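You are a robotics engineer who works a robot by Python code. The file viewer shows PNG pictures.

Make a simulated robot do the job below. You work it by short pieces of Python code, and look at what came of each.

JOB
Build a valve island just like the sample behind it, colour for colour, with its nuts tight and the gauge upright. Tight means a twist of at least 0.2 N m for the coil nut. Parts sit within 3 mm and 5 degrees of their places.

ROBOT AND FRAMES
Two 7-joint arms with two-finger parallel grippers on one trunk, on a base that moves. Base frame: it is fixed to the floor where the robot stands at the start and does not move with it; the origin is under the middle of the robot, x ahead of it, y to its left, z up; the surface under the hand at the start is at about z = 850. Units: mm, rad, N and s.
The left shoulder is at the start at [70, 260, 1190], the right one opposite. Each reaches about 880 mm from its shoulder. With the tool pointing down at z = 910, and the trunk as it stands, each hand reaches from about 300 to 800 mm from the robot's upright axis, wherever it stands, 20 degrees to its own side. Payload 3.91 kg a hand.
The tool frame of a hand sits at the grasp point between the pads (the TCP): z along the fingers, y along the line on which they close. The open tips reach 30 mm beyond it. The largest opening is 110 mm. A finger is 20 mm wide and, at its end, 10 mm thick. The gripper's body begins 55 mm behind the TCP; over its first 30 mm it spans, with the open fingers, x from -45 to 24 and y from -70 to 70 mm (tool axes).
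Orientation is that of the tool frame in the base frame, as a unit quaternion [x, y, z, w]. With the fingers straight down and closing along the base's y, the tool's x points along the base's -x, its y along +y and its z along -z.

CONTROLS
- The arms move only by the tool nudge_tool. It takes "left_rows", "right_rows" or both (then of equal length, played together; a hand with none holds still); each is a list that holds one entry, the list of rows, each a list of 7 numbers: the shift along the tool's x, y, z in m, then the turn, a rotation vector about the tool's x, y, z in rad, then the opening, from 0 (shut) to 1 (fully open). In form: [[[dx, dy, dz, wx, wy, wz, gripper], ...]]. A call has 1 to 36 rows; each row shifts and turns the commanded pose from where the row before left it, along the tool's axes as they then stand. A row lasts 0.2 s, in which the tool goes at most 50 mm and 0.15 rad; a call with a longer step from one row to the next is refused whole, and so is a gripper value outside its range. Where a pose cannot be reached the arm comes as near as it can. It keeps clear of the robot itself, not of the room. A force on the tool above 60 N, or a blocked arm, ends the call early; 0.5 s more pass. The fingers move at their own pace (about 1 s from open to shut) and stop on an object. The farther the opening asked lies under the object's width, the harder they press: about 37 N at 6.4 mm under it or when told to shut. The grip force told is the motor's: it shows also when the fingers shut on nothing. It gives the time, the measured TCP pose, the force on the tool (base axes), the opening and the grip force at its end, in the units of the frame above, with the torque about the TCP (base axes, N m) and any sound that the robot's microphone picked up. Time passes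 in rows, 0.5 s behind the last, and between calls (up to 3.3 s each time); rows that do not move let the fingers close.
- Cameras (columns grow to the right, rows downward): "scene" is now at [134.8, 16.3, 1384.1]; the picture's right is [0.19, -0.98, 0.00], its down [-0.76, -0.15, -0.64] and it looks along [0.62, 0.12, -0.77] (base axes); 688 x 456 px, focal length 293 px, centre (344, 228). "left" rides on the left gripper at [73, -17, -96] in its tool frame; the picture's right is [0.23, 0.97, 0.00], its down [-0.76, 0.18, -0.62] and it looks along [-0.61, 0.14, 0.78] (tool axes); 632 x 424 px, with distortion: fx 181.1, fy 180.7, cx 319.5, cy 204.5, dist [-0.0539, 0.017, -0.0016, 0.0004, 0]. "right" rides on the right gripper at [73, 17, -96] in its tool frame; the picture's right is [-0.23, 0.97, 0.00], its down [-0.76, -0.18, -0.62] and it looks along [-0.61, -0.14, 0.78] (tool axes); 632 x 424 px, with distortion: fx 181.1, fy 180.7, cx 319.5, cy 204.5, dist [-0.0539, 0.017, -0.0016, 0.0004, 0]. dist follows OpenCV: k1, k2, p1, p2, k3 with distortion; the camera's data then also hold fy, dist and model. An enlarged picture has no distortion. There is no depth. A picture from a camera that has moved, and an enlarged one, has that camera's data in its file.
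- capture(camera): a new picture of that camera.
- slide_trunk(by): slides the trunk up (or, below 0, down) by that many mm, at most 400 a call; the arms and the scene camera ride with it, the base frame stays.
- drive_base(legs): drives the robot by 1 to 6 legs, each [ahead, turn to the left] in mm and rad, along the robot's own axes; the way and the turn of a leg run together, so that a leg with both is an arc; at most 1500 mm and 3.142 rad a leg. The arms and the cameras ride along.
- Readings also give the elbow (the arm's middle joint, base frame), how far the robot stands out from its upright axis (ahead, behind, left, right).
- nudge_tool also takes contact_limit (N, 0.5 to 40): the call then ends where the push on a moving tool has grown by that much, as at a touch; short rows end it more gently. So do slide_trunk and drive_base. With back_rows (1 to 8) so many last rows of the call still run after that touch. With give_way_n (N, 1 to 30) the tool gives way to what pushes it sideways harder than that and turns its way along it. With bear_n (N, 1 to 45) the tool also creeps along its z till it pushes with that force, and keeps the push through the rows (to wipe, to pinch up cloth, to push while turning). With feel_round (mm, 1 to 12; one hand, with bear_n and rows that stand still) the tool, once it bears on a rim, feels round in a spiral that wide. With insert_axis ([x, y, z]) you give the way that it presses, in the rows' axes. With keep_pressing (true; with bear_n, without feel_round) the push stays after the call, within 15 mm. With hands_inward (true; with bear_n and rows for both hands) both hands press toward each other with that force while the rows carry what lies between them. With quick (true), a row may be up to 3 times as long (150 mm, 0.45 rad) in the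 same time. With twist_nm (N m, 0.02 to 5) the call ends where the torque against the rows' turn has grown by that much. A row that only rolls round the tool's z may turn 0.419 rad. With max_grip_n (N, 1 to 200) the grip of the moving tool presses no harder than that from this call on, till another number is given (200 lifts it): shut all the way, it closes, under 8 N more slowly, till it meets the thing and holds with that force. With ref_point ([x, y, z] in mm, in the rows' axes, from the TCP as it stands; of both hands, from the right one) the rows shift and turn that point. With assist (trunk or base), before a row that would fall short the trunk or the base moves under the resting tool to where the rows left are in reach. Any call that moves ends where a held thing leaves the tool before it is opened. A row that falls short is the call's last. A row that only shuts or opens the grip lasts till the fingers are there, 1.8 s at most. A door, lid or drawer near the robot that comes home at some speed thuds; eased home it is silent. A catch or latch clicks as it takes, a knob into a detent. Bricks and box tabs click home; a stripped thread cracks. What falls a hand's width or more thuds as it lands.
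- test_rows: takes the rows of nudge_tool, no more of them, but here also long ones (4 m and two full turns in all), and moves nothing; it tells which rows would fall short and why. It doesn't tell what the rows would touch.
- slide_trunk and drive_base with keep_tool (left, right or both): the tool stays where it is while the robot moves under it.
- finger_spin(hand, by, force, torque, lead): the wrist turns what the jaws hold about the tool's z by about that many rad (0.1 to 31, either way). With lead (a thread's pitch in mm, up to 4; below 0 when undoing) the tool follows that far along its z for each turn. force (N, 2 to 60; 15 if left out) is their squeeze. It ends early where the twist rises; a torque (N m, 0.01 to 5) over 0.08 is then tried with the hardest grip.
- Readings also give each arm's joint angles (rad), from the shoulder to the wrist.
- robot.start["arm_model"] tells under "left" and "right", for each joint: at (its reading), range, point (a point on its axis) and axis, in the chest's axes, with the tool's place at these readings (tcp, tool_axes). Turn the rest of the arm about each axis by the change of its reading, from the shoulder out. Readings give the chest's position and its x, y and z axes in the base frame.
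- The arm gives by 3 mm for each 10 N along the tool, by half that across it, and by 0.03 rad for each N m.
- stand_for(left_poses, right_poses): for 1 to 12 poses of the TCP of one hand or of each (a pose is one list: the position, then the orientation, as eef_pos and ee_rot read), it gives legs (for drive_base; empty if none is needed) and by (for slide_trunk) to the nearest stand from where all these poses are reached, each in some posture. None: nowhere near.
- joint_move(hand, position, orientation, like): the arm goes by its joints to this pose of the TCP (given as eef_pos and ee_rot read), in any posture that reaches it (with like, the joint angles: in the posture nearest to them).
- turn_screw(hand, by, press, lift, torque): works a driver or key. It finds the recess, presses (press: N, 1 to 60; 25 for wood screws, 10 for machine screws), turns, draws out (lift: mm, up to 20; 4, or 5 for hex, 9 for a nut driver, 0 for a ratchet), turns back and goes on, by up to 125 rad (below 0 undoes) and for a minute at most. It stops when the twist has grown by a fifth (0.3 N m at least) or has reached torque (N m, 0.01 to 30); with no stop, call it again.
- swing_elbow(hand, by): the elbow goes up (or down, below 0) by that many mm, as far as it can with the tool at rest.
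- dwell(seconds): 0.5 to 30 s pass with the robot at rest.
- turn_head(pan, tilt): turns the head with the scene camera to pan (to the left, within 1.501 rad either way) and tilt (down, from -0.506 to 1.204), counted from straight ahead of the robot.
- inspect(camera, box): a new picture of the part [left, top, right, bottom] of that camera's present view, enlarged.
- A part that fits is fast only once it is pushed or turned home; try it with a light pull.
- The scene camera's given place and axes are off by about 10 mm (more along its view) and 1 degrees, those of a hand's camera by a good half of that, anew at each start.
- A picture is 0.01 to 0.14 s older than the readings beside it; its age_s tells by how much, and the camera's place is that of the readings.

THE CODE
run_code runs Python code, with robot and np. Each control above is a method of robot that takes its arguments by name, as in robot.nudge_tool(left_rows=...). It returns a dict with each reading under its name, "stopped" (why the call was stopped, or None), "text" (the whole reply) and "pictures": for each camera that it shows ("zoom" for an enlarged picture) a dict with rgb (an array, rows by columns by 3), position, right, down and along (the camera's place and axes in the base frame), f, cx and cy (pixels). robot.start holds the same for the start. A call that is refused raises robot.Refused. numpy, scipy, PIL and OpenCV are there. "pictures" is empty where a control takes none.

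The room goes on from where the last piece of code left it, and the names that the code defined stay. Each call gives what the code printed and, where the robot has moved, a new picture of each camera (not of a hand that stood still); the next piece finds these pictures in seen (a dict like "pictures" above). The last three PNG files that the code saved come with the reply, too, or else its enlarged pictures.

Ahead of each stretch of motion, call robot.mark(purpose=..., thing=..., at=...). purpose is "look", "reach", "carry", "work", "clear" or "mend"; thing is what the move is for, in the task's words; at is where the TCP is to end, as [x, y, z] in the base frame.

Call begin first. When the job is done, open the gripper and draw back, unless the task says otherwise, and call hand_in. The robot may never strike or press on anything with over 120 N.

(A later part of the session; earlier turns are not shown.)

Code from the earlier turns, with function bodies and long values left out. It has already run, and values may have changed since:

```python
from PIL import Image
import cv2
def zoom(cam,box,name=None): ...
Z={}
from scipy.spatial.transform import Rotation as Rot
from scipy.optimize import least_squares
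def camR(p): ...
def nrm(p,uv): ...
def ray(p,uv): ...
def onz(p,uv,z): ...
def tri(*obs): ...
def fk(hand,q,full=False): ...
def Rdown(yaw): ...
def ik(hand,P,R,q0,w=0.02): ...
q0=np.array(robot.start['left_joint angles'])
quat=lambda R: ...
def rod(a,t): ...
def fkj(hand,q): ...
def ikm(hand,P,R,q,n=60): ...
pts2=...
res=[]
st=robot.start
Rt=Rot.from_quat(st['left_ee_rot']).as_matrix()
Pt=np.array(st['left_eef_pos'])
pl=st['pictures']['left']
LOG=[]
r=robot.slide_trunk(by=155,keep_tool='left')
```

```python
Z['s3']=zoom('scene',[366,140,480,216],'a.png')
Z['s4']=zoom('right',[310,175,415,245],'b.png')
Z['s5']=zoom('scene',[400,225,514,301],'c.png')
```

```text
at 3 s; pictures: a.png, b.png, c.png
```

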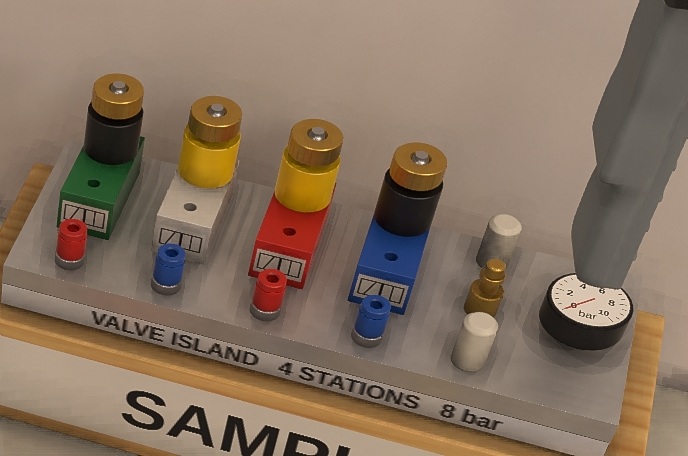

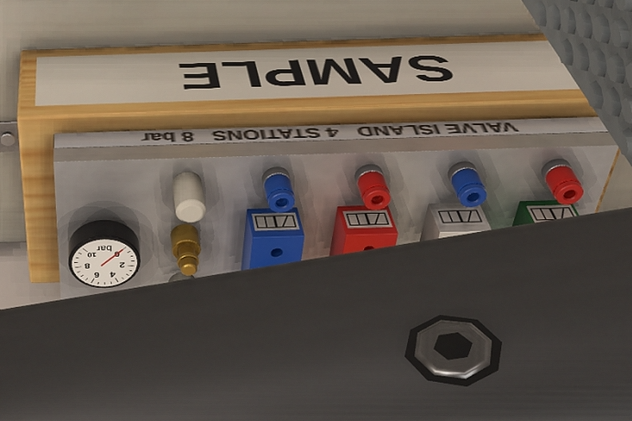

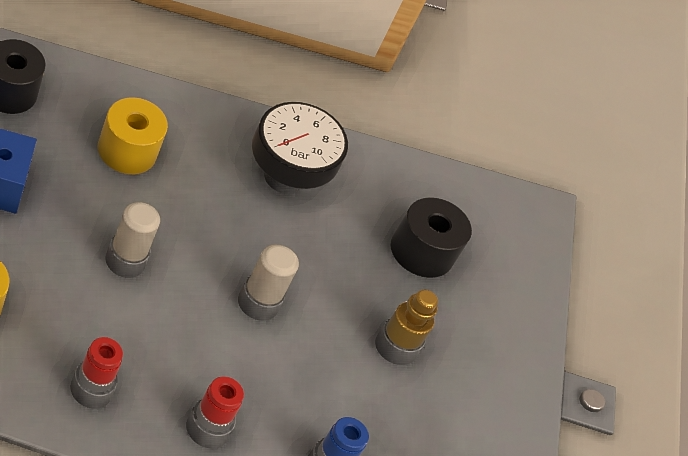

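```python
p0=robot.start['pictures']['right'];p1=seen['right']
im=np.vstack([cv2.resize(p0['rgb'][0:70,80:300],None,fx=4,fy=4,interpolation=cv2.INTER_CUBIC),cv2.resize(p1['rgb'][0:70,80:300],None,fx=4,fy=4,interpolation=cv2.INTER_CUBIC)])
Image.fromarray(im).save('a.png')
Z['x']=zoom('right',[100,0,300,130],'b.png')
for uv in [(224,21),(150,20),(130,0),(245,60)]:
    print(uv,onz(p1,uv,0),onz(p1,uv,400),onz(p1,uv,800))
```

```text
(224, 21) [  80.24 -609.39    0.  ] [ 169.5  -473.03  400.  ] [ 258.75 -336.68  800.  ]
(150, 20) [  -13.53 -1006.97     0.  ] [ 102.67 -756.38  400.  ] [ 218.87 -505.8   800.  ]
(130, 0) [  -89.84 -1046.61     0.  ] [  48.29 -784.64  400.  ] [ 186.41 -522.66  800.  ]
(245, 60) [ 264.79 -575.67    0.  ] [ 301.02 -449.    400.  ] [ 337.26 -322.33  800.  ]
at 3 s; pictures: a.png, b.png
```

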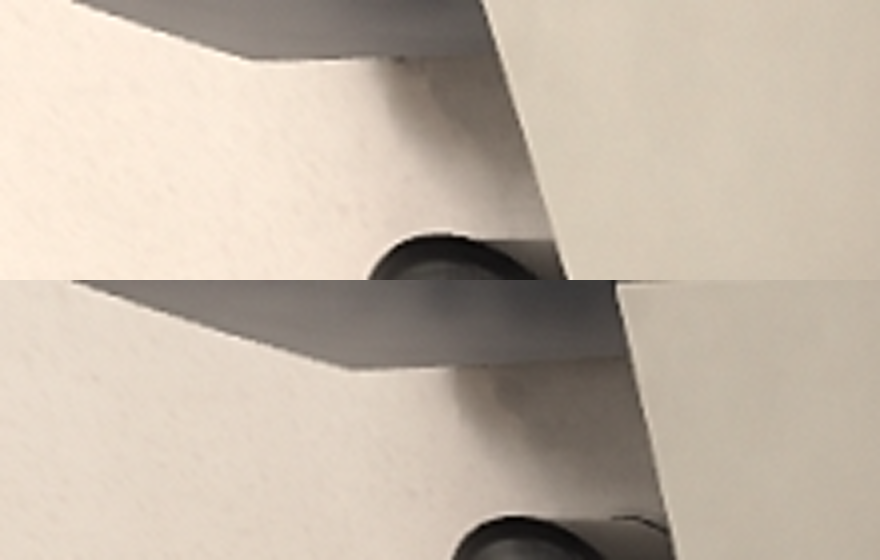

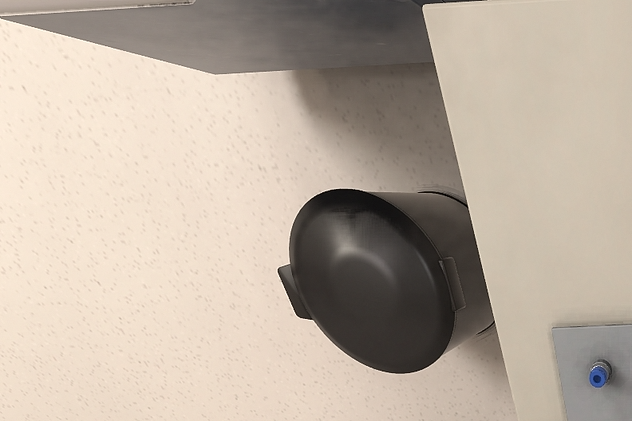

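```python
print(tri((p0,(143,15)),(p1,(168,22.5))))
print(tri((p0,(143,15)),(Z['x'],(215,73))))
Z['x2']=zoom('right',[90,0,240,60],'b.png')
for uv in [(0,15),(215,73),(190,3),(292,70),(430,63)]:
    print(uv,[onz(Z['x'],uv,z) for z in (0,500,700,900)])
```

```text
(array([  54.68, -837.54,  143.19]), [np.float64(1.0265540874953099), np.float64(1.0265540874951433)])
(array([  53.39, -838.58,  141.15]), [np.float64(1.7394577323060132), np.float64(1.7394577323058906)])
(0, 15) [array([ -127.97, -1221.2 ,     0.  ]), array([  58.38, -831.02,  500.  ]), array([ 132.92, -674.95,  700.  ]), array([ 207.46, -518.89,  900.  ])]
(215, 73) [array([  13.53, -917.22,    0.  ]), array([ 149.06, -636.22,  500.  ]), array([ 203.27, -523.82,  700.  ]), array([ 257.48, -411.42,  900.  ])]
(190, 3) [array([ -65.88, -896.06,    0.  ]), array([  98.17, -622.66,  500.  ]), array([ 163.79, -513.3 ,  700.  ]), array([ 229.41, -403.94,  900.  ])]
(292, 70) [array([  41.43, -781.4 ,    0.  ]), array([ 166.94, -549.18,  500.  ]), array([ 217.14, -456.29,  700.  ]), array([ 267.35, -363.4 ,  900.  ])]
(430, 63) [array([  89.29, -538.62,    0.  ]), array([ 197.61, -393.59,  500.  ]), array([ 240.94, -335.58,  700.  ]), array([ 284.27, -277.57,  900.  ])]
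at 3 s; pictures: b.png
```

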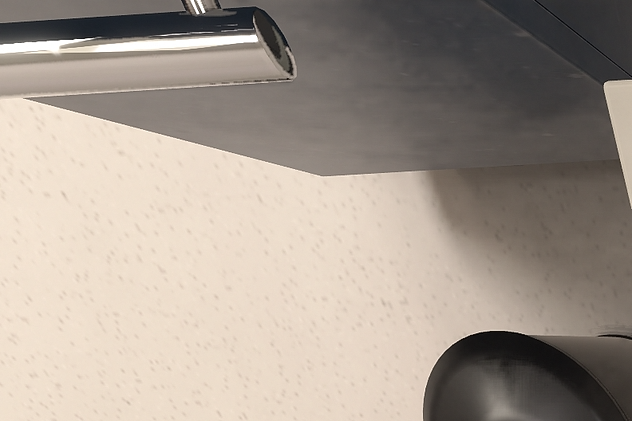

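```python
robot.mark(purpose='look',thing='room beside the robot, before the turn',at=[581,226,1156])
r=robot.turn_head(pan=-1.25,tilt=0.85);print(r['head pan, tilt'])
```

```text
[-1.25, 0.852]
at 5 s; pictures: scene
```

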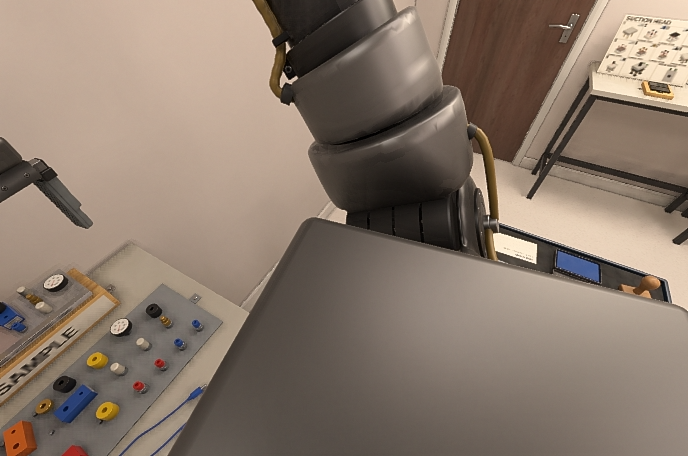

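```python
robot.mark(purpose='reach',thing='red valve',at=[554,51,890])
r=robot.drive_base(legs=[[-90,0],[0,-0.82]],keep_tool='left');print(r['text'])
if not r['stopped']:
    r=robot.turn_head(pan=0.85,tilt=0.80)
```

```text
time: 12.4
left_eef_pos: [582.4, 226.8, 1156.7]
left_ee_rot: [0.002, 1.0, 0.0, 0.003]
left_ft_force: [0.3, 0.2, 0.0]
left_torque: [0.03, 0.0, 0.01]
left_gripper_width: 109.8
left_grip_force: 0.1
left_joint angles: [2.224, 1.152, -2.257, 1.676, -1.468, 0.234, 2.567]
left_elbow: [412.1, 389.8, 1436.4]
right_eef_pos: [225.8, -373.2, 1297.5]
right_ee_rot: [0.274, 0.962, 0.001, -0.001]
right_ft_force: [0.2, -0.3, 0.4]
right_torque: [0.02, -0.01, 0.02]
right_gripper_width: 110.2
right_grip_force: 0.1
right_joint angles: [2.66, 0.138, -2.541, 1.972, -0.518, 0.757, -3.009]
right_elbow: [-18.1, -390.9, 1671.5]
trunk travel left (down, up): [-857.0, 83.0]
robot x, y, heading: [-90.2, 0.3, -0.548]
stands out: [512.0, 284.0, 672.0, 366.0]
chest position: [-89.9, -0.6, 1346.1]
chest axes: [[0.8512, -0.5249, -0.0001], [0.5249, 0.8512, -0.0002], [0.0002, 0.0001, 1.0]]
head pan, tilt: [-1.25, 0.852]
cut short: leg 2
at 15 s; pictures: scene, right
```

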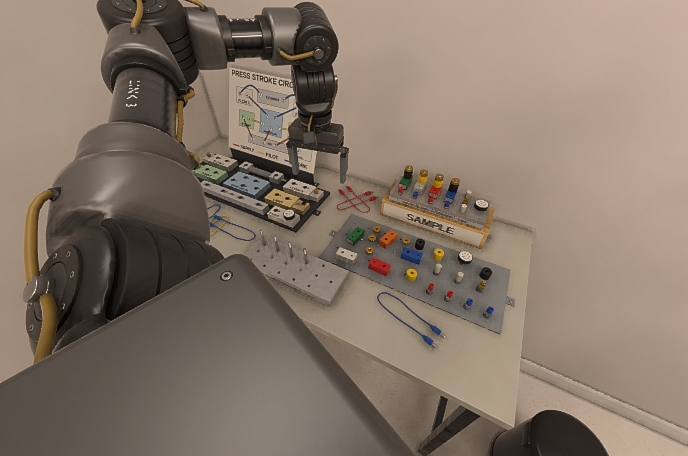

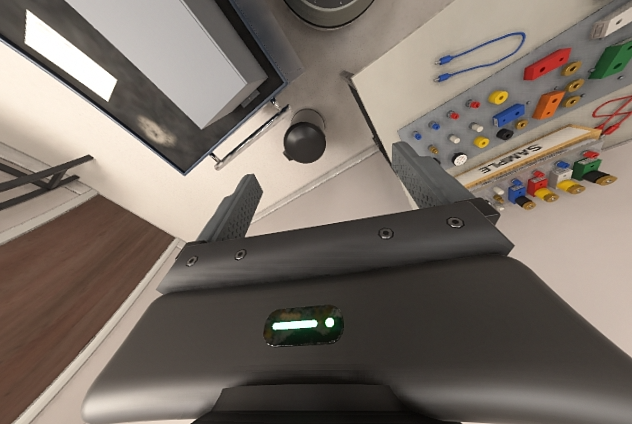

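```python
p2=seen['right']
Z['x3']=zoom('right',[90,0,310,185],'a.png')
for z in (800,850,900,950): print(z,onz(p2,(183,175),z),onz(p2,(288,82),z))
```

```text
800 [  37.49 -918.88  800.  ] [ 138.25 -410.69  800.  ]
850 [  48.8  -868.61  850.  ] [ 141.07 -403.27  850.  ]
900 [  60.12 -818.34  900.  ] [ 143.89 -395.85  900.  ]
950 [  71.44 -768.07  950.  ] [ 146.71 -388.43  950.  ]
at 15 s; pictures: a.png
```

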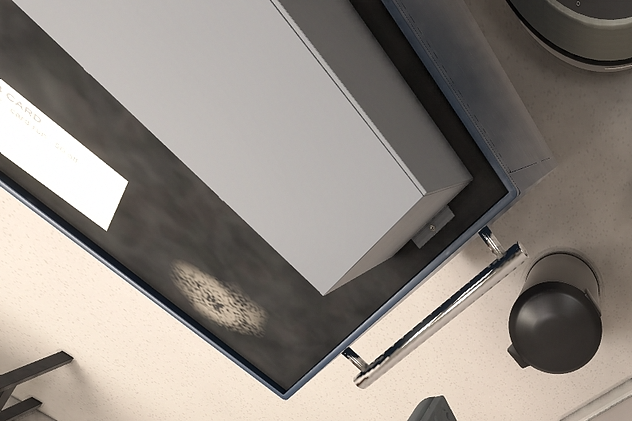

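```python
def grab(cam='left'):
    r=robot.capture(camera=cam);return r
robot.mark(purpose='reach',thing='red valve',at=[554,51,890])
r=robot.drive_base(legs=[[0,-0.27]]);print(r['text'])
```

```text
time: 16.6
left_eef_pos: [617.9, 40.6, 1157.5]
left_ee_rot: [0.135, 0.991, 0.001, 0.003]
left_ft_force: [-0.7, 0.1, 1.0]
left_torque: [0.02, -0.07, 0.03]
left_gripper_width: 109.8
left_grip_force: 0.2
left_joint angles: [2.224, 1.154, -2.255, 1.677, -1.47, 0.234, 2.569]
left_elbow: [496.1, 243.7, 1438.4]
right_eef_pos: [114.9, -443.8, 1296.4]
right_ee_rot: [0.401, 0.916, 0.001, 0.0]
right_ft_force: [0.7, 1.1, -0.4]
right_torque: [0.03, 0.0, -0.04]
right_gripper_width: 110.2
right_grip_force: 0.0
right_joint angles: [2.66, 0.138, -2.541, 1.974, -0.518, 0.756, -3.009]
right_elbow: [-125.3, -395.0, 1666.1]
trunk travel left (down, up): [-857.0, 83.0]
robot x, y, heading: [-90.1, -2.8, -0.82]
stands out: [512.0, 284.0, 671.0, 367.0]
chest position: [-91.3, -1.1, 1346.7]
chest axes: [[0.6818, -0.7316, -0.0002], [0.7316, 0.6818, 0.0007], [-0.0003, -0.0006, 1.0]]
head pan, tilt: [0.848, 0.801]
at 17 s; pictures: scene, right, left
```

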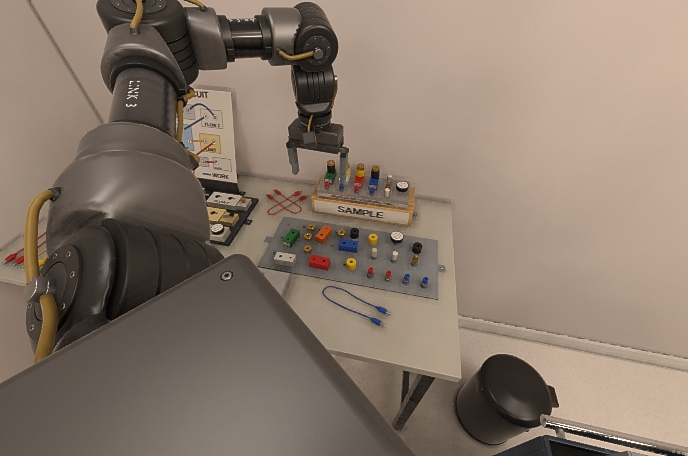

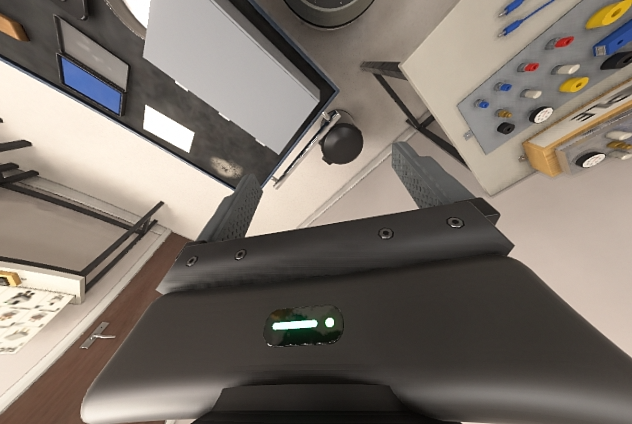

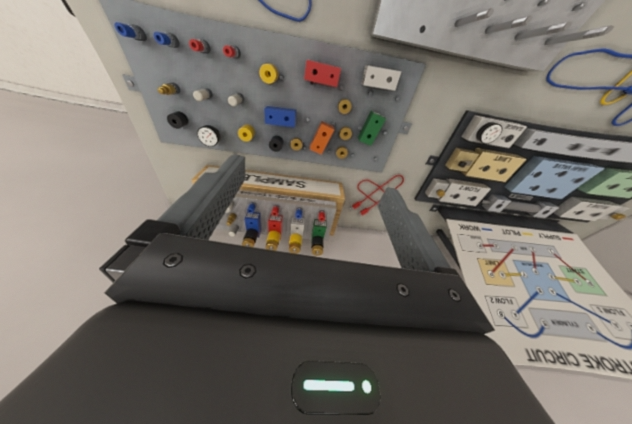

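```python
from scipy import ndimage as ndi
CAMP=np.array([73.,-17.2,-96.4])
def state():
    r=robot.capture(camera='left');return r
r=state();print(r.keys())
pl=r['pictures']['left']
rr=r if 'left_eef_pos' in r else None
def proj(p,X):
    Xc=(np.atleast_2d(X)-p['position'])@camR(p);x=Xc[:,0]/Xc[:,2];y=Xc[:,1]/Xc[:,2]
    if p.get('dist') is not None:
        k1,k2,p1,p2,k3=p['dist'];r2=x*x+y*y;g=1+k1*r2+k2*r2*r2
        x,y=x*g+2*p1*x*y+p2*(r2+2*x*x),y*g+p1*(r2+2*y*y)+2*p2*x*y
    return np.c_[p['f']*x+p['cx'],p.get('fy',p['f'])*y+p['cy']]
print(pl['position'],np.round(camR(pl),4).tolist())
Z['v0a']=zoom('left',[290,50,420,165],'a.png')
Z['v0b']=zoom('left',[105,10,300,155],'b.png')
Z['v0c']=zoom('left',[215,175,345,260],'c.png')
print(Z['v0a']['position'],Z['v0a']['f'])
```

```text
dict_keys(['stopped', 'text', 'taken', 'pictures'])
[ 543.3   43.5 1252.7] [[0.0416, 0.7779, 0.627], [0.9991, -0.0333, -0.025], [0.0015, 0.6275, -0.7786]]
[ 543.3   43.5 1252.7] 633.0
at 17 s; pictures: a.png, b.png, c.png
```

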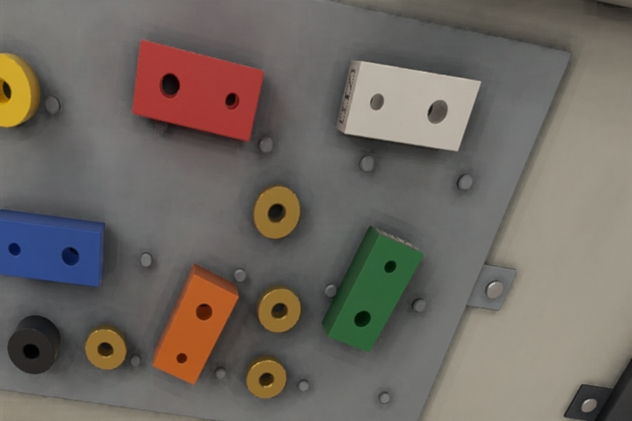

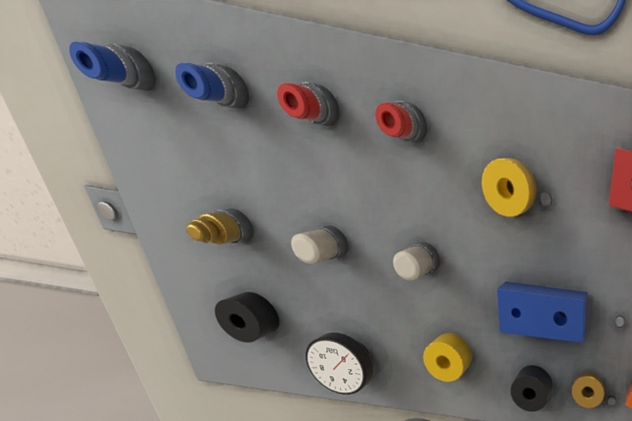

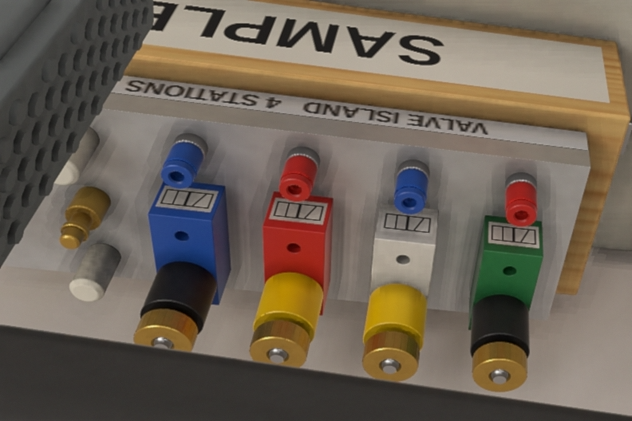

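```python
a_,b_=np.radians(13.15),np.radians(38.6)
_r=np.array([np.sin(a_),np.cos(a_),0]);_al=np.array([-np.sin(b_)*np.cos(a_),np.sin(b_)*np.sin(a_),np.cos(b_)])
MNT=np.array([_r,np.cross(_al,_r),_al]).T
HE=np.zeros(6)   # dt (cam frame, mm), drot (cam frame)
def cor(p,he=None):
    he=HE if he is None else he
    R=camR(p);Rn=R@Rot.from_rotvec(he[3:]).as_matrix()
    q=dict(p);q['position']=np.array(p['position'])+R@he[:3];q['right'],q['down'],q['along']=Rn.T;return q
def setpose(p,pos,R):
    q=dict(p);q['position']=np.array(pos);q['right'],q['down'],q['along']=R.T;return q
def toolpose(p):
    R=camR(p)@MNT.T;return np.array(p['position'])-R@CAMP,R
def yawof(R): return np.degrees(np.arctan2(-R[1,0],-R[0,0]))
def tile(full,uv):
    "enlarged picture (6x) around a pixel of the left camera"
    x=nrm(full,uv);s=1/(1+0.10*(x[0]**2+x[1]**2))
    w,h=52*s,35*s
    u=np.clip(uv[0],w,632-w);v=np.clip(uv[1],h,424-h)
    return robot.inspect(camera='left',box=[int(round(u-w)),int(round(v-h)),int(round(u+w)),int(round(v+h))])['pictures']['zoom']
def rect(p,c,half,res):
    n=int(2*half/res)+1;g=(np.arange(n)-(n-1)/2)*res
    # picture up = +x, picture left = +y
    X=np.stack([c[0]-g[:,None]+0*g[None,:],c[1]-g[None,:]+0*g[:,None],np.full((n,n),c[2])],-1).reshape(-1,3)
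    uv=proj(p,X).reshape(n,n,2).astype(np.float32)-0.5
    return cv2.remap(p['rgb'],uv[...,0],uv[...,1],cv2.INTER_CUBIC,borderValue=(0,0,0))
def samp(im,uv):
    return np.stack([ndi.map_coordinates(im[...,k],[uv[...,1]-0.5,uv[...,0]-0.5],order=1,mode='nearest') for k in range(3)],-1)
def fitc(p,c,r,search=2.0,dr=0.6,arc=None,fixr=False):
    "circle with vertical axis at height c[2]; returns centre, radius, rms, inlier share"
    im=cv2.GaussianBlur(np.sqrt(p['rgb'].astype(np.float32)/255),(0,0),0.8)
    th=np.linspace(0,2*np.pi,72,endpoint=False) if arc is None else np.radians(np.linspace(arc[0],arc[1],60))
    U=np.c_[np.cos(th),np.sin(th),0*th];c=np.array(c,float)
    px=np.linalg.norm(c-p['position'])/p['f']
    def S(X): return samp(im,proj(p,X.reshape(-1,3)).reshape(X.shape[:-1]+(2,)))
    if search>0:
        stp=max(0.25,px*0.8);g=np.arange(-search,search+1e-6,stp);best=(-1,)
        G=np.stack(np.meshgrid(g,g,[0.],indexing='ij'),-1).reshape(-1,3);d=max(0.35,1.2*px)
        for rr in ([r] if dr==0 else np.arange(r-dr,r+dr+1e-6,0.3)):
            A=S(c+G[:,None]+U[None,::2]*(rr+d));B=S(c+G[:,None]+U[None,::2]*(rr-d))
            sc=np.sqrt(np.minimum(np.linalg.norm(A-B,axis=-1),0.25)).mean(1);i=sc.argmax()
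            if sc[i]>best[0]:best=(sc[i],G[i],rr)
        c=c+best[1];r=best[2] if not fixr else r
    for w in (max(0.6,2.2*px),max(0.4,1.8*px)):
        t=np.linspace(-w,w,21);d=max(0.06,0.6*px)
        X=c+U[:,None]*(r+t)[None,:,None]
        g=np.linalg.norm(S(X+U[:,None]*d)-S(X-U[:,None]*d),axis=-1)
        i=g.argmax(1);gm=g.max(1);W=np.clip(g-0.6*gm[:,None],0,None)*(np.abs(np.arange(21)[None]-i[:,None])<=5);te=(W*t).sum(1)/(W.sum(1)+1e-9)
        ok=(i>0)&(i<20)&(gm>0.008);E=(c+U*(r+te)[:,None])[ok]
        if ok.sum()<12:return c,r,9,0
        wt=np.sqrt(np.minimum(gm[ok]/np.median(gm[ok]),1))
        f=lambda x:wt*(np.hypot(E[:,0]-x[0],E[:,1]-x[1])-(r if fixr else x[2]))
        s=least_squares(f,[c[0],c[1],r],loss='cauchy',f_scale=max(0.05,0.4*px));c=np.array([s.x[0],s.x[1],c[2]]);r=r if fixr else s.x[2]
    inl=np.abs(s.fun)<max(0.12,0.8*px)
    return c,r,np.sqrt(np.mean(s.fun[inl]**2)) if inl.any() else 9,inl.sum()/len(th)
F={}  # name -> [x,y,z], radius
def addF(n,p,uv,z,r):F[n]=[onz(p,uv,z),r]
A_,B_=Z['v0a'],Z['v0b']
for n,uv,z,r_ in [('rB',(170,86),878,4.6),('rS',(232,101),878,3.2),('wB',(438,111),878,4.6),('wS',(377,102),878,3.2),('gB',(362,319),878,4.6),('gS',(390,267),878,3.2),('bB',(70,256),878,4.6),('bS',(14,249),878,3.2),('oB',(204,312),878,4.6),('oS',(181,358),878,3.2),('n1',(276,213),866,4.2),('n2',(279,311),866,4.2),('n3',(266,380),866,4.2),('n4',(105,349),866,4.2),('k1',(31,351),879,4.6)]:addF(n,A_,uv,z,r_)
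for n,uv,z,r_ in [('y1',(505,187),879,4.6),('y2',(443,362),879,4.6),('k2',(237,321),879,4.6),('fr1',(387,119),886,3.2),('fr2',(291,100),886,3.2),('fb1',(189,79),886,3.2),('fb2',(84,60),886,3.2)]:addF(n,B_,uv,z,r_)
VIEWS=[]
def newview(rd):
    full=robot.capture(camera='left')['pictures']['left']
    V=dict(full=full,tiles=[],obs={},P=np.array(rd['left_eef_pos']),R=Rot.from_quat(rd['left_ee_rot']).as_matrix(),w=rd['left_gripper_width'],id=len(VIEWS))
    VIEWS.append(V);return V
def gettile(V,X,rad=12):
    "a corrected enlarged picture that shows X with a margin"
    ring=np.array(X)+rad*np.array([[1,0,0],[-1,0,0],[0,1,0],[0,-1,0],[0,0,0.]])
    for t in V['tiles']:
        uv=proj(cor(t),ring)
        if (uv>2).all() and (uv[:,0]<630).all() and (uv[:,1]<419).all():return cor(t)
    fc=cor(V['full'])
    if (np.array(X)-fc['position'])@fc['along']<20:return None
    xn=(np.array(X)-fc['position'])@camR(fc)
    if np.hypot(xn[0],xn[1])/xn[2]>2.2:return None
    uv=proj(fc,X)[0]
    if not(4<uv[0]<628 and 4<uv[1]<420):return None
    if V is not VIEWS[-1]:return None
    t=tile(V['full'],uv);V['tiles'].append(t);return cor(t)
def sheet(ims,name,cols=8):
    if not ims:return
    h,w=ims[0].shape[:2];rows=(len(ims)+cols-1)//cols;S=np.zeros((rows*h,min(cols,len(ims))*w,3),np.uint8)
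    for i,m in enumerate(ims):S[i//cols*h:i//cols*h+h,i%cols*w:i%cols*w+w]=m
    Image.fromarray(S).save(name)
def measure(V,names,search=2.0,name='m.png',dr=0.6,quiet=False):
    ims=[]
    for n in names:
        X,r0=F[n];t=gettile(V,X,r0+search+1)
        if t is None:continue
        c,r_,rms,sh=fitc(t,X,r0,search,dr)
        xc=(c-t['position'])@camR(t)
        good=sh>0.6 and abs(r_-r0)<0.7
        if good:V['obs'][n]=dict(x=xc[:2]/xc[2],r=r_/xc[2],sh=sh)
        else:V['obs'].pop(n,None)
        half=r0+4;res=2*half/119;m=rect(t,c,half,res).copy();m=cv2.resize(m,(120,120))
        for a in np.arange(0,6.28,0.3):m[int(59.5+np.sin(a)*r_/res+.5),int(59.5+np.cos(a)*r_/res+.5)]=(0,255,0) if good else (255,0,255)
        cv2.putText(m,n,(2,12),0,0.45,(0,255,255),1);ims.append(m)
        if not quiet:print(n,c,'d',(c-X)[:2],'r %.2f rms %.2f sh %.2f'%(r_,rms,sh),'' if good else 'BAD')
    sheet(ims,name)
rd0=dict(left_eef_pos=[617.9,40.6,1157.5],left_ee_rot=[0.135,0.991,0.001,0.003],left_gripper_width=109.8)
V=newview(rd0);measure(V,list(F))
print(toolpose(V['full']))
```

```text
rB [555.87  35.65 878.  ] d [-0.41  0.26] r 4.07 rms 0.11 sh 0.99 
rS [562.73  64.18 878.  ] d [-0.54 -0.6 ] r 2.24 rms 0.13 sh 0.79 BAD
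wB [571.74 164.24 878.  ] d [ 0.39 -0.15] r 4.70 rms 0.06 sh 1.00 
wS [566.59 134.31 878.  ] d [ 0.03 -0.07] r 3.25 rms 0.03 sh 1.00 
gB [669.45 140.88 878.  ] d [0.1  0.21] r 4.57 rms 0.04 sh 1.00 
gS [641.49 152.53 878.  ] d [-0.03  0.09] r 3.11 rms 0.04 sh 1.00 
bB [628.84 -23.55 878.  ] d [0.36 0.17] r 4.63 rms 0.06 sh 0.99 
bS [623.95 -53.39 878.  ] d [0.25 0.22] r 3.12 rms 0.06 sh 1.00 
oB [661.6   48.91 878.  ] d [0.08 0.01] r 4.64 rms 0.04 sh 1.00 
oS [688.41  34.84 878.  ] d [0.34 0.51] r 3.14 rms 0.04 sh 1.00 
n1 [614.45  89.78 866.  ] d [0.09 0.25] r 4.40 rms 0.10 sh 0.94 
n2 [666.59  93.77 866.  ] d [-0.    0.04] r 4.45 rms 0.07 sh 0.90 
n3 [708.97  87.63 866.  ] d [-0.35  0.07] r 4.42 rms 0.08 sh 1.00 
n4 [685.51 -12.39 866.  ] d [0.45 0.25] r 4.44 rms 0.06 sh 0.93 
k1 [680.09 -55.12 879.  ] d [0.46 0.03] r 4.51 rms 0.07 sh 1.00 
y1 [554.57 -44.87 879.  ] d [0.37 0.03] r 4.88 rms 0.11 sh 0.81 
y2 [ 654.17 -113.02  879.  ] d [0.24 0.23] r 4.60 rms 0.07 sh 0.83 
k2 [ 620.8  -247.04  879.  ] d [0.29 0.52] r 4.47 rms 0.04 sh 1.00 
fr1 [ 521.87 -100.41  886.  ] d [0.43 1.01] r 3.10 rms 0.08 sh 0.99 
fr2 [ 512.   -150.23  886.  ] d [0.34 0.21] r 3.06 rms 0.06 sh 1.00 
fb1 [ 502.15 -200.05  886.  ] d [0.81 0.4 ] r 3.01 rms 0.04 sh 1.00 
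fb2 [ 492.31 -249.87  886.  ] d [0.24 0.82] r 2.99 rms 0.04 sh 1.00 
(array([ 618.69,   40.64, 1156.65]), array([[-0.96,  0.27,  0.  ],
       [ 0.27,  0.96,  0.  ],
       [-0.  ,  0.  , -1.  ]]))
at 17 s; pictures: m.png
```

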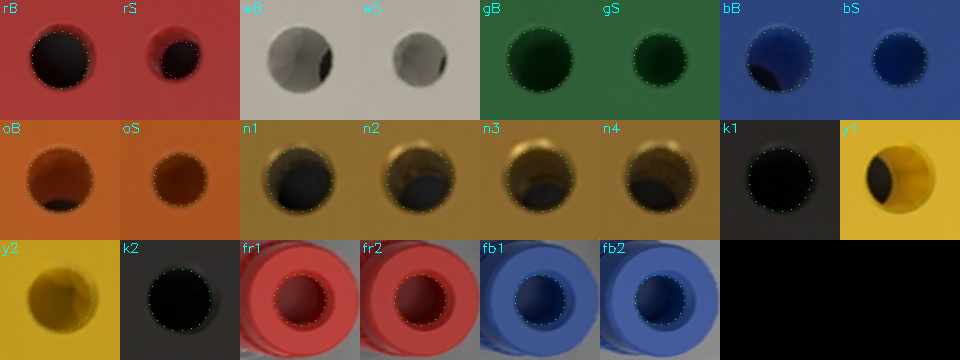

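```python
from scipy.spatial.transform import Slerp
CMD=dict(P=toolpose(V['full'])[0],R=toolpose(V['full'])[1],g=1.0)
def plan(wps,vmax=42.,wmax=0.135,blend=30.,start=None,nmin=1,tail=0):
    """wps: list of (pos, R or None, opening mm or None); returns poses for each row"""
    s0=start or CMD
    Ps=[np.array(s0['P'],float)]+[np.array(w[0],float) for w in wps]
    Rs=[s0['R']];gs=[s0['g']]
    for w in wps:
        Rs.append(Rs[-1] if w[1] is None else (Rdown(w[1]) if np.isscalar(w[1]) else w[1]));gs.append(gs[-1] if w[2] is None else w[2]/110.)
    n=len(wps);u=np.linspace(0,n,400*n+1);i=np.minimum(u.astype(int),n-1);f=u-i
    Ps=np.array(Ps);P=Ps[i]+(Ps[i+1]-Ps[i])*f[:,None];L=np.linalg.norm(np.diff(Ps,axis=0),axis=1)+1e-9
    for k in range(1,n):
        fa=min(blend/L[k-1],0.5);fb=min(blend/L[k],0.5)
        A=Ps[k]+(Ps[k-1]-Ps[k])*fa;B=Ps[k]+(Ps[k+1]-Ps[k])*fb
        m=(u>=k-fa)&(u<=k+fb);t=np.where(u[m]<k,0.5*(u[m]-k+fa)/fa,0.5+0.5*(u[m]-k)/fb)[:,None]
        P[m]=(1-t)**2*A+2*t*(1-t)*Ps[k]+t*t*B
    sl=Slerp(np.arange(n+1),Rot.from_matrix(np.array(Rs)));RR=sl(u)
    dw=(RR[:-1].inv()*RR[1:]).magnitude();ds=np.linalg.norm(np.diff(P,axis=0),axis=1)
    c=np.r_[0,np.cumsum(np.maximum(ds/vmax,dw/wmax)+1e-9)];T=c[-1]
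    N=max(nmin,int(np.ceil(T+2)) if T>0.6 else max(1,int(np.ceil(T*3))))
    v=np.ones(N)
    if N>=5:v[0]=v[-1]=0.33;v[1]=v[-2]=0.72
    elif N>=3:v[0]=v[-1]=0.5
    cs=np.cumsum(v)/v.sum()*T;uu=np.clip(np.interp(cs,c,u),0,n)
    out=[]
    for x in uu:
        k=min(int(x),n-1);out.append((np.array([np.interp(x,u,P[:,j]) for j in range(3)]),sl(x).as_matrix(),gs[k+1]))
    out[-1]=(Ps[-1],Rs[-1],gs[-1])
    return out+[out[-1]]*tail
def torows(poses,start=None):
    s0=start or CMD;P,R=np.array(s0['P']),s0['R'];rows=[]
    for p,r_,g in poses:
        rows.append([*map(float,R.T@(p-P)/1000),*map(float,Rot.from_matrix(R.T@r_).as_rotvec()),float(np.clip(g,0,1))]);P,R=p,r_
    return rows
def brief(r):
    s=f"t={r['time']} P={r['left_eef_pos']} yaw={yawof(Rot.from_quat(r['left_ee_rot']).as_matrix()):.1f} F={r['left_ft_force']} T={r['left_torque']} w={r['left_gripper_width']} g={r['left_grip_force']} q={r['left_joint angles']}"
    known=('time','left_','right_','trunk','robot x','stands','chest','head pan')
    extra=[l for l in r['text'].split('\n') if not l.startswith(known)]
    print(s,'| stopped:',r['stopped'],'|',extra)
def go(wps,kw={},**k):
    global last
    poses=plan(wps,**k);rows=torows(poses)
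    r=robot.nudge_tool(left_rows=[rows],**kw);last=r;LOG.append(r)
    CMD.update(P=poses[-1][0],R=poses[-1][1],g=poses[-1][2]);brief(r)
    if 'left' in r['pictures']:
        P,R=toolpose(r['pictures']['left']);print('  rows',len(rows),'cam-derived - cmd',P-CMD['P'],np.degrees(Rot.from_matrix(R@CMD['R'].T).as_rotvec()),'reading - cmd',np.array(r['left_eef_pos'])-CMD['P'])
    return r
def test(wps,**k):
    rows=torows(plan(wps,**k));t=robot.test_rows(left_rows=[rows]);print(len(rows),t['text'][:600])
test([([557,50,965],-103.5,46)])
F['rB'][0]=np.array([556.2,35.4,878]);F['rS'][0]=np.array([563.2,64.8,878])
# long rows for the other key poses
def testlong(lst):
    rows=torows([(np.array(p,float),Rdown(y),0.4) for p,y in lst]);print(robot.test_rows(left_rows=[rows])['text'][:900])
testlong([([557,50,965],-103.5),([557,50,890],-103.5),([557,50,990],-103.5),([505,304,995],-11),([505,304,910],-11),([505,304,990],-11),([655,146,950],-23),([655,146,890],-23),([655,146,990],-23),([525,405,995],-11),([525,405,910],-11),([468,415,990],-11),([468,415,910],-11),([468,415,990],-11),([620,-247,990],-11),([620,-247,890],-11),([492,-250,960],-11),([492,-250,900],-11),([492,-250,970],-11),([432,217,970],-11),([432,217,910],-11),([432,217,970],-11),([709,88,960],-11),([709,88,885],-11)])
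```

```text
14 every row is in reach
left hand would fall short: row 20, 21 (row 20: joint 5, 7 at its end (1 is at the shoulder); short by 453.0 mm and 0.0 rad; another posture of the arm reaches the last pose; with assist the robot looks for a place from which the rows are in reach)
at 17 s; pictures: scene
```

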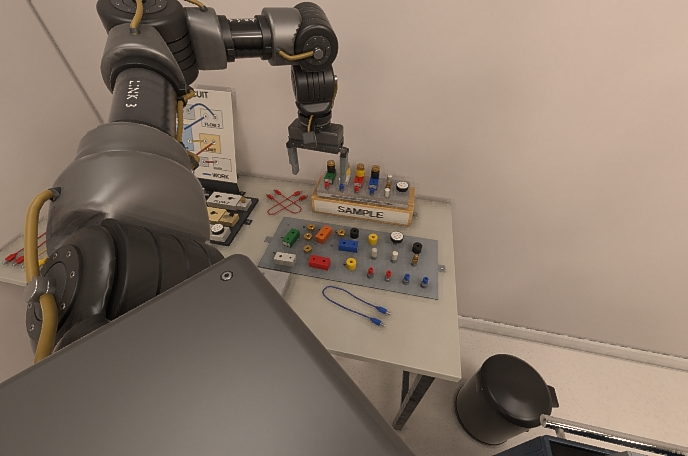

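```python
robot.mark(purpose='reach',thing='red valve',at=[557,50,890])
r=go([([557,50,965],-103.5,46)])
V=newview(r)
```

```text
t=19.7 P=[556.2, 49.8, 964.8] yaw=-103.6 F=[1.1, 1.0, 0.1] T=[0.02, 0.0, -0.02] w=45.5 g=0.1 q=[1.644, 1.222, -2.131, 1.827, -1.089, -0.099, 1.161] | stopped: None | ["left joints allow a turn about the tool's z of: [4.189, -1.745]"]
at 20 s; pictures: scene, left
```

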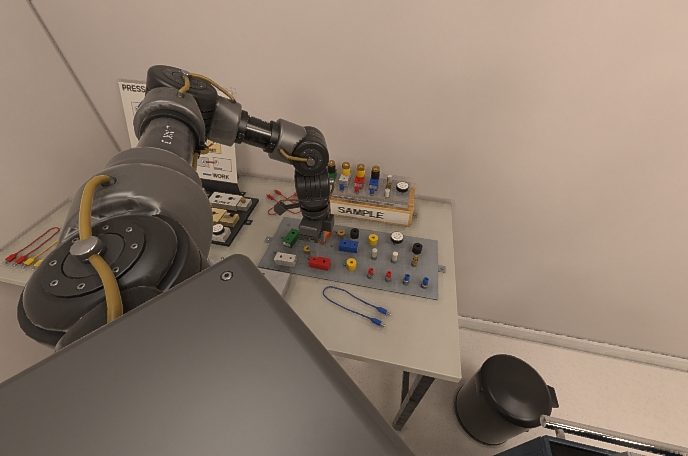

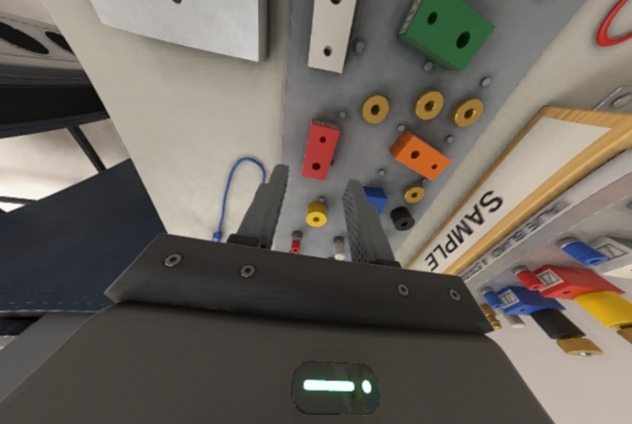

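```python
fc=V['full'];print(toolpose(fc),yawof(toolpose(fc)[1]))
hint={'rB':(316,167),'rS':(322.5,140),'wS':(327.5,51),'gB':(463,40),'gS':(432,19),'oB':(415,155),'oS':(434,167),'n1':(375,109),'n2':(428.5,105),'n3':(468,113),'n4':(415,195),'y1':(316,219),'k1':(404,224),'fr1':(295,250)}
for n,uv in hint.items():print(n,onz(fc,uv,F[n][0][2])-F[n][0])
Z['fa']=zoom('left',[265,135,370,205],'a.png')
```

```text
(array([557.56,  50.16, 964.23]), array([[ 0.23,  0.97,  0.  ],
       [ 0.97, -0.23,  0.  ],
       [ 0.  ,  0.  , -1.  ]])) -103.3804686467364
rB [-2.64 -2.37  0.  ]
rS [-2.61 -1.76  0.  ]
wS [-2.49 -0.87  0.  ]
gB [-1.44 -0.36  0.  ]
gS [-1.86 -0.87  0.  ]
oB [-1.47 -1.69  0.  ]
oS [-1.57 -1.21  0.  ]
n1 [-2.33  0.07  0.  ]
n2 [-2.59 -0.01  0.  ]
n3 [-2.26 -0.55  0.  ]
n4 [-0.12 -1.51  0.  ]
y1 [-1.87  0.21  0.  ]
k1 [-2.49 -0.32  0.  ]
fr1 [-2.52 -2.34  0.  ]
at 20 s; pictures: a.png
```

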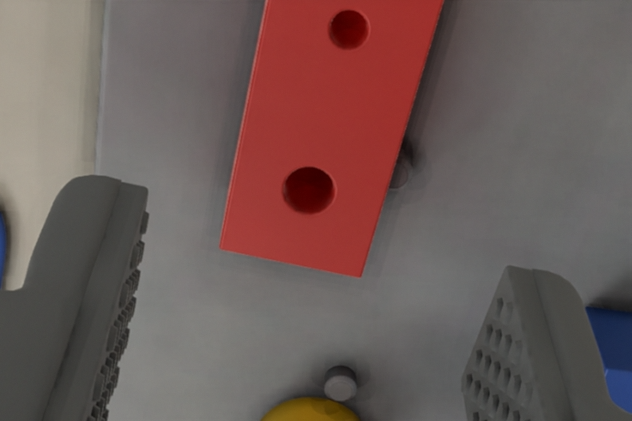

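```python
F0={k:[v[0].copy(),v[1]] for k,v in F.items()}
for n,uv in hint.items():F[n][0]=onz(fc,uv,F[n][0][2])
measure(V,list(hint),search=1.5,dr=0.3)
F={k:[v[0].copy(),v[1]] for k,v in F0.items()}
for n in('rB','rS'):VIEWS[0]['obs'].pop(n,None)
FING=[(nrm(Z['fL'],(468,75))[:2],1,-1,109.8),(nrm(Z['fL'],(471,168))[:2],-1,-1,109.8),(nrm(Z['fR'],(174,53))[:2],1,1,109.8),(nrm(Z['fR'],(132,123))[:2],-1,1,109.8),
      (nrm(Z['fa'],(148,188))[:2],1,-1,45.5),(nrm(Z['fa'],(507,266))[:2],1,1,45.5),(nrm(Z['fa'],(461,378))[:2],-1,1,45.5)]
GROUPS={'valve':['rB','rS','wB','wS','gB','gS','bB','bS','oB','oS'],'nut':['n1','n2','n3','n4'],'coil':['k1','k2','y1','y2'],'fit':['fr1','fr2','fb1','fb2']}
from scipy.sparse import lil_matrix
def BA(views=None,sp=0.5,sr=0.0015,verbose=True,update=True):
    global HE,FP
    views=[v for v in (views or VIEWS) if len(v['obs'])>0]
    names=sorted({n for v in views for n in v['obs'] if n in F});ix={n:i for i,n in enumerate(names)};nv=len(views)
    gs=[[ix[n] for n in g if n in ix] for g in GROUPS.values()];gs=[g for g in gs if len(g)>1]
    X0=np.array([F[n][0] for n in names])
    dat=[(camR(v['full']),np.array(v['full']['position']),np.array([ix[n] for n in v['obs'] if n in ix],int),np.array([o['x'] for n,o in v['obs'].items() if n in ix]).reshape(-1,2)) for v in views]
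    def f(x,det=False):
        he=x[:6]*[1,1,1,.001,.001,.001];fp=x[6:9];dv=x[9:9+6*nv].reshape(nv,6);X=x[9+6*nv:].reshape(-1,3);res=[];dR=Rot.from_rotvec(he[3:]).as_matrix();per=[]
        for (R,p,ii,ob),d in zip(dat,dv):
            Rc=Rot.from_rotvec(d[3:]*.001).as_matrix()@R@dR;pc=p+R@he[:3]+d[:3]
            Xc=(X[ii]-pc)@Rc;e=(Xc[:,:2]/Xc[:,2:]-ob);res.append((e/0.0005).ravel());per.append((pc,Rc,e*Xc[:,2:]))
        if det:return per
        pc=CAMP+MNT@he[:3];Rc=MNT@dR
        for ob,sx,sy,w in FING:
            Xc=(np.array([sx*fp[0],sy*(w/2+fp[1]),fp[2]])-pc)@Rc;res.append((Xc[:2]/Xc[2]-ob)/0.003)
        res+=[(fp-[10,1,30])/[.7,.7,.5],he[:3]/5,he[3:]/0.01,(dv[:,:3]/sp).ravel(),(dv[:,3:]*.001/sr).ravel(),(X[:,2]-X0[:,2])/30]
        for g in gs:res.append((X[g,2]-X[g,2].mean())/0.12)
        return np.concatenate(res)
    x0=np.r_[HE/[1,1,1,.001,.001,.001],10,1,30,np.concatenate([v.get('dv',np.zeros(6)) for v in views]),X0.ravel()]
    s=least_squares(f,x0,loss='soft_l1',f_scale=2.0,max_nfev=60)
    cov=np.linalg.pinv(s.jac.T@s.jac);sd=np.sqrt(np.diag(cov));x=s.x
    if update:
        HE=x[:6]*[1,1,1,.001,.001,.001];FP=x[6:9]
        for n,X in zip(names,x[9+6*nv:].reshape(-1,3)):F[n][0]=X.copy()
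    per=f(x,True)
    for v,d,pr in zip(views,x[9:9+6*nv].reshape(nv,6),per):
        if update:v['dv']=d.copy();v['pose']=pr[:2]
        if verbose:print('view',v['id'],len(pr[2]),'rms mm %.3f'%np.sqrt((pr[2]**2).mean()),'max',[n for n in v['obs'] if n in ix][np.abs(pr[2]).max(1).argmax()],'%.2f'%np.abs(pr[2]).max(),'dpose',d)
    print('cam in tool',CAMP+MNT@x[:3],'rot mrad',x[3:6],'sd',sd[:6],'finger',x[6:9])
    return s
s=BA()
for n in F:print(n,F[n][0])
for c in 'rwgbo':print(c,np.linalg.norm(F[c+'B'][0]-F[c+'S'][0]))
```

```text
rB [553.96  33.73 878.  ] d [0.39 0.7 ] r 4.71 rms 0.06 sh 0.83 
rS [561.1   63.32 878.  ] d [0.51 0.28] r 3.25 rms 0.05 sh 0.79 
wS [563.61 132.57 878.  ] d [-0.47 -0.94] r 2.71 rms 0.03 sh 0.60 BAD
gB [668.01 140.2  878.  ] d [ 0.09 -0.11] r 4.68 rms 0.05 sh 0.85 
gS [639.82 151.87 878.  ] d [0.16 0.3 ] r 3.20 rms 0.05 sh 0.79 
oB [660.07  47.56 878.  ] d [0.03 0.35] r 4.67 rms 0.05 sh 0.94 
oS [687.04  33.38 878.  ] d [0.53 0.27] r 3.14 rms 0.06 sh 0.99 
n1 [612.63  88.67 866.  ] d [ 0.59 -0.93] r 4.42 rms 0.02 sh 0.99 
n2 [665.28  92.79 866.  ] d [ 1.28 -0.94] r 4.46 rms 0.02 sh 0.85 
n3 [708.19  86.61 866.  ] d [ 1.12 -0.41] r 4.47 rms 0.05 sh 0.83 
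n4 [684.3  -14.26 866.  ] d [-0.63 -0.11] r 4.38 rms 0.05 sh 0.82 
y1 [552.84 -45.29 879.  ] d [ 0.5 -0.6] r 4.52 rms 0.05 sh 1.00 
k1 [678.27 -55.97 879.  ] d [ 1.13 -0.5 ] r 4.43 rms 0.06 sh 1.00 
fr1 [ 519.28 -103.91  886.  ] d [ 0.36 -0.15] r 2.86 rms 0.07 sh 0.99 
view 0 20 rms mm 0.051 max y1 0.17 dpose [ 0.01 -0.17 -0.08 -0.15  0.05  0.25]
view 1 13 rms mm 0.032 max y1 0.15 dpose [-0.01  0.17  0.09  0.06  0.14 -0.29]
cam in tool [ 74.72 -15.65 -92.41] rot mrad [-2.31  0.   -4.58] sd [0.52 0.5  1.07 2.54 3.35 2.98] finger [ 9.56  0.91 29.95]
rB [555.64  35.69 876.08]
rS [562.62  65.05 876.08]
wB [570.68 164.19 876.08]
wS [565.68 134.45 876.08]
gB [667.91 141.46 876.08]
gS [640.07 152.9  876.08]
bB [628.28 -22.28 876.08]
bS [623.54 -52.02 876.08]
oB [660.5   49.9  876.09]
oS [687.19  35.99 876.08]
n1 [613.4   90.36 864.43]
n2 [665.28  94.62 864.43]
n3 [707.54  88.69 864.44]
n4 [684.52 -11.03 864.45]
k1 [679.94 -54.   875.6 ]
y1 [554.62 -44.13 875.59]
y2 [ 654.37 -111.98  875.6 ]
k2 [ 621.58 -246.43  875.6 ]
fr1 [522.2  -98.27 886.27]
fr2 [ 512.62 -147.67  886.27]
fb1 [ 503.05 -197.1   886.27]
fb2 [ 493.48 -246.56  886.27]
r 30.177676241575536
w 30.155250237700564
g 30.10146199299169
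b 30.114358318230416
o 30.096299554954523
at 20 s; pictures: m.png
```

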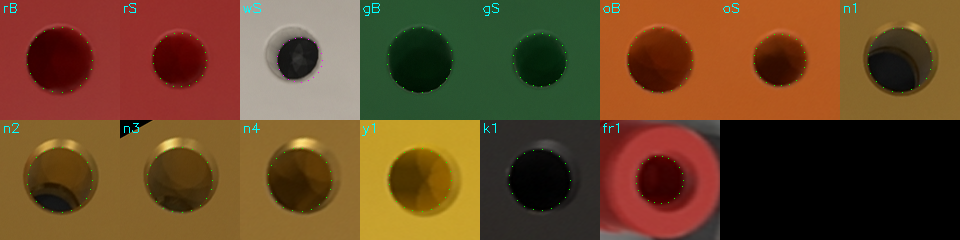

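```python
def vpose(V,t=None):
    "picture with the adjusted pose of its view"
    t=V['full'] if t is None else t
    return setpose(t,*V['pose']) if 'pose' in V else cor(t)
def grid(m,c,half,res,step=10,col=(0,255,255)):
    m=m.copy();n=m.shape[0]
    for k in range(int(np.ceil((c[0]-half)/step)),int((c[0]+half)/step)+1):
        v=int(round((n-1)/2-(k*step-c[0])/res));cv2.line(m,(0,v),(8,v),col,1);cv2.putText(m,str(k*step),(10,v+4),0,0.35,col,1)
    for k in range(int(np.ceil((c[1]-half)/step)),int((c[1]+half)/step)+1):
        u=int(round((n-1)/2-(k*step-c[1])/res));cv2.line(m,(u,0),(u,8),col,1);cv2.putText(m,str(k*step),(u-10,20),0,0.35,col,1)
    return m
Z['red1']=zoom('left',[270,110,375,185],'a.png')
t=vpose(V,Z['red1'])
print([onz(vpose(V,Z['fa']),uv,876.1) for uv in [(220,249),(362,278)]])
Z['w1']=zoom('left',[285,15,400,125],'b.png')
```

```text
[array([538.47,  23.55, 876.1 ]), array([565.71,  17.15, 876.1 ])]
at 20 s; pictures: a.png, b.png
```

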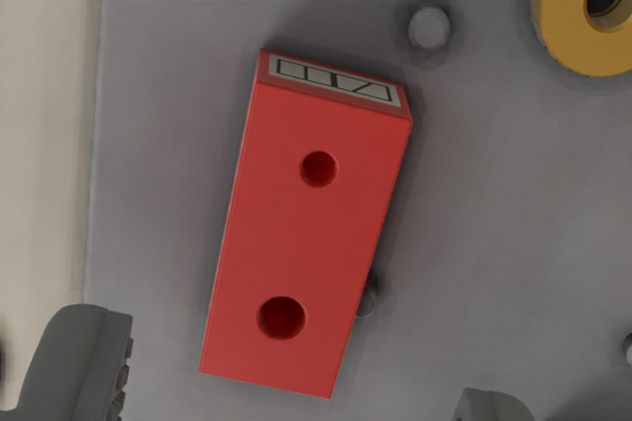

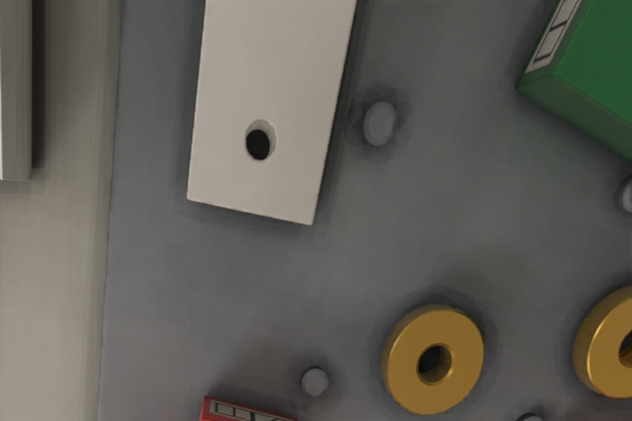

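```python
t=vpose(V,Z['red1']);zt=876.1
C=[onz(t,uv,zt) for uv in [(255,82),(413,121),(331,398),(199,372)]]
ax=F['rB'][0]-F['rS'][0];ax/=np.linalg.norm(ax);ay=np.cross([0,0,1],ax);mid=(F['rB'][0]+F['rS'][0])/2
for c in C:print(c,(c-mid)@ax,(c-mid)@ay)
print('yaw',np.degrees(np.arctan2(ax[1],ax[0])),np.degrees(np.arctan2(*(C[3]-C[0])[1::-1])),np.degrees(np.arctan2(*(C[2]-C[1])[1::-1])),mid)
def zvert(t,uv,xy):
    o,d=ray(t,uv);s=((np.array(xy[:2])-o[:2])@d[:2])/(d[:2]@d[:2]);return o+s*d
print(zvert(t,(261,48),C[0]),zvert(t,(403,84),C[1]))
t0=vpose(VIEWS[0],Z['v0a'])
print('peg',tri((t,(429,27)),(t0,(266,146))), tri((vpose(V,Z['w1']),(379,124)),(t0,(367,164))),tri((vpose(V,Z['fa']),(340,388)),(t0,(52,105))))
for n in ('n1','n2','n3'):
    tt=gettile(V,F[n][0],14);print(n,fitc(tt,F[n][0],12,1,1.2))
tt=gettile(V,F['y1'][0],16);print(fitc(tt,F['y1'][0],14,1,1.2))
```

```text
[551.6   79.98 876.1 ] -27.068745432195453 -14.175483980460147
[579.06  73.55 876.1 ] -27.157413448172072 14.027769113019271
[565.79  17.47 876.1 ] 30.46250258074908 14.08166824266757
[538.46  23.67 876.1 ] 30.755691134818633 -13.942042825287949
yaw -103.36493288378242 -103.13362720943049 -103.31133697527774 [559.13  50.37 876.08]
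[551.86  79.93 852.2 ] [579.18  73.59 852.61]
peg (array([583.27,  84.31, 855.77]), [np.float64(0.24016621233712568), np.float64(0.2401662123371569)]) (array([593.66, 138.41, 854.44]), [np.float64(0.0754879955772678), np.float64(0.0754879955773991)]) (array([561.88, -24.15, 856.78]), [np.float64(0.06382061422486049), np.float64(0.06382061422495039)])
n1 (array([613.39,  90.21, 864.43]), np.float64(12.49262615651073), np.float64(0.041707065889872136), np.float64(0.8333333333333334))
n2 (array([665.41,  94.42, 864.43]), np.float64(12.525094136368525), np.float64(0.042441248020447936), np.float64(0.8194444444444444))
n3 (array([707.75,  88.57, 864.44]), np.float64(12.524997662674547), np.float64(0.036991915904001825), np.float64(1.0))
(array([554.79, -44.57, 875.59]), np.float64(14.057522865784483), np.float64(0.04933762938025692), np.float64(0.7777777777777778))
at 20 s; pictures: 069_zoom.png
```

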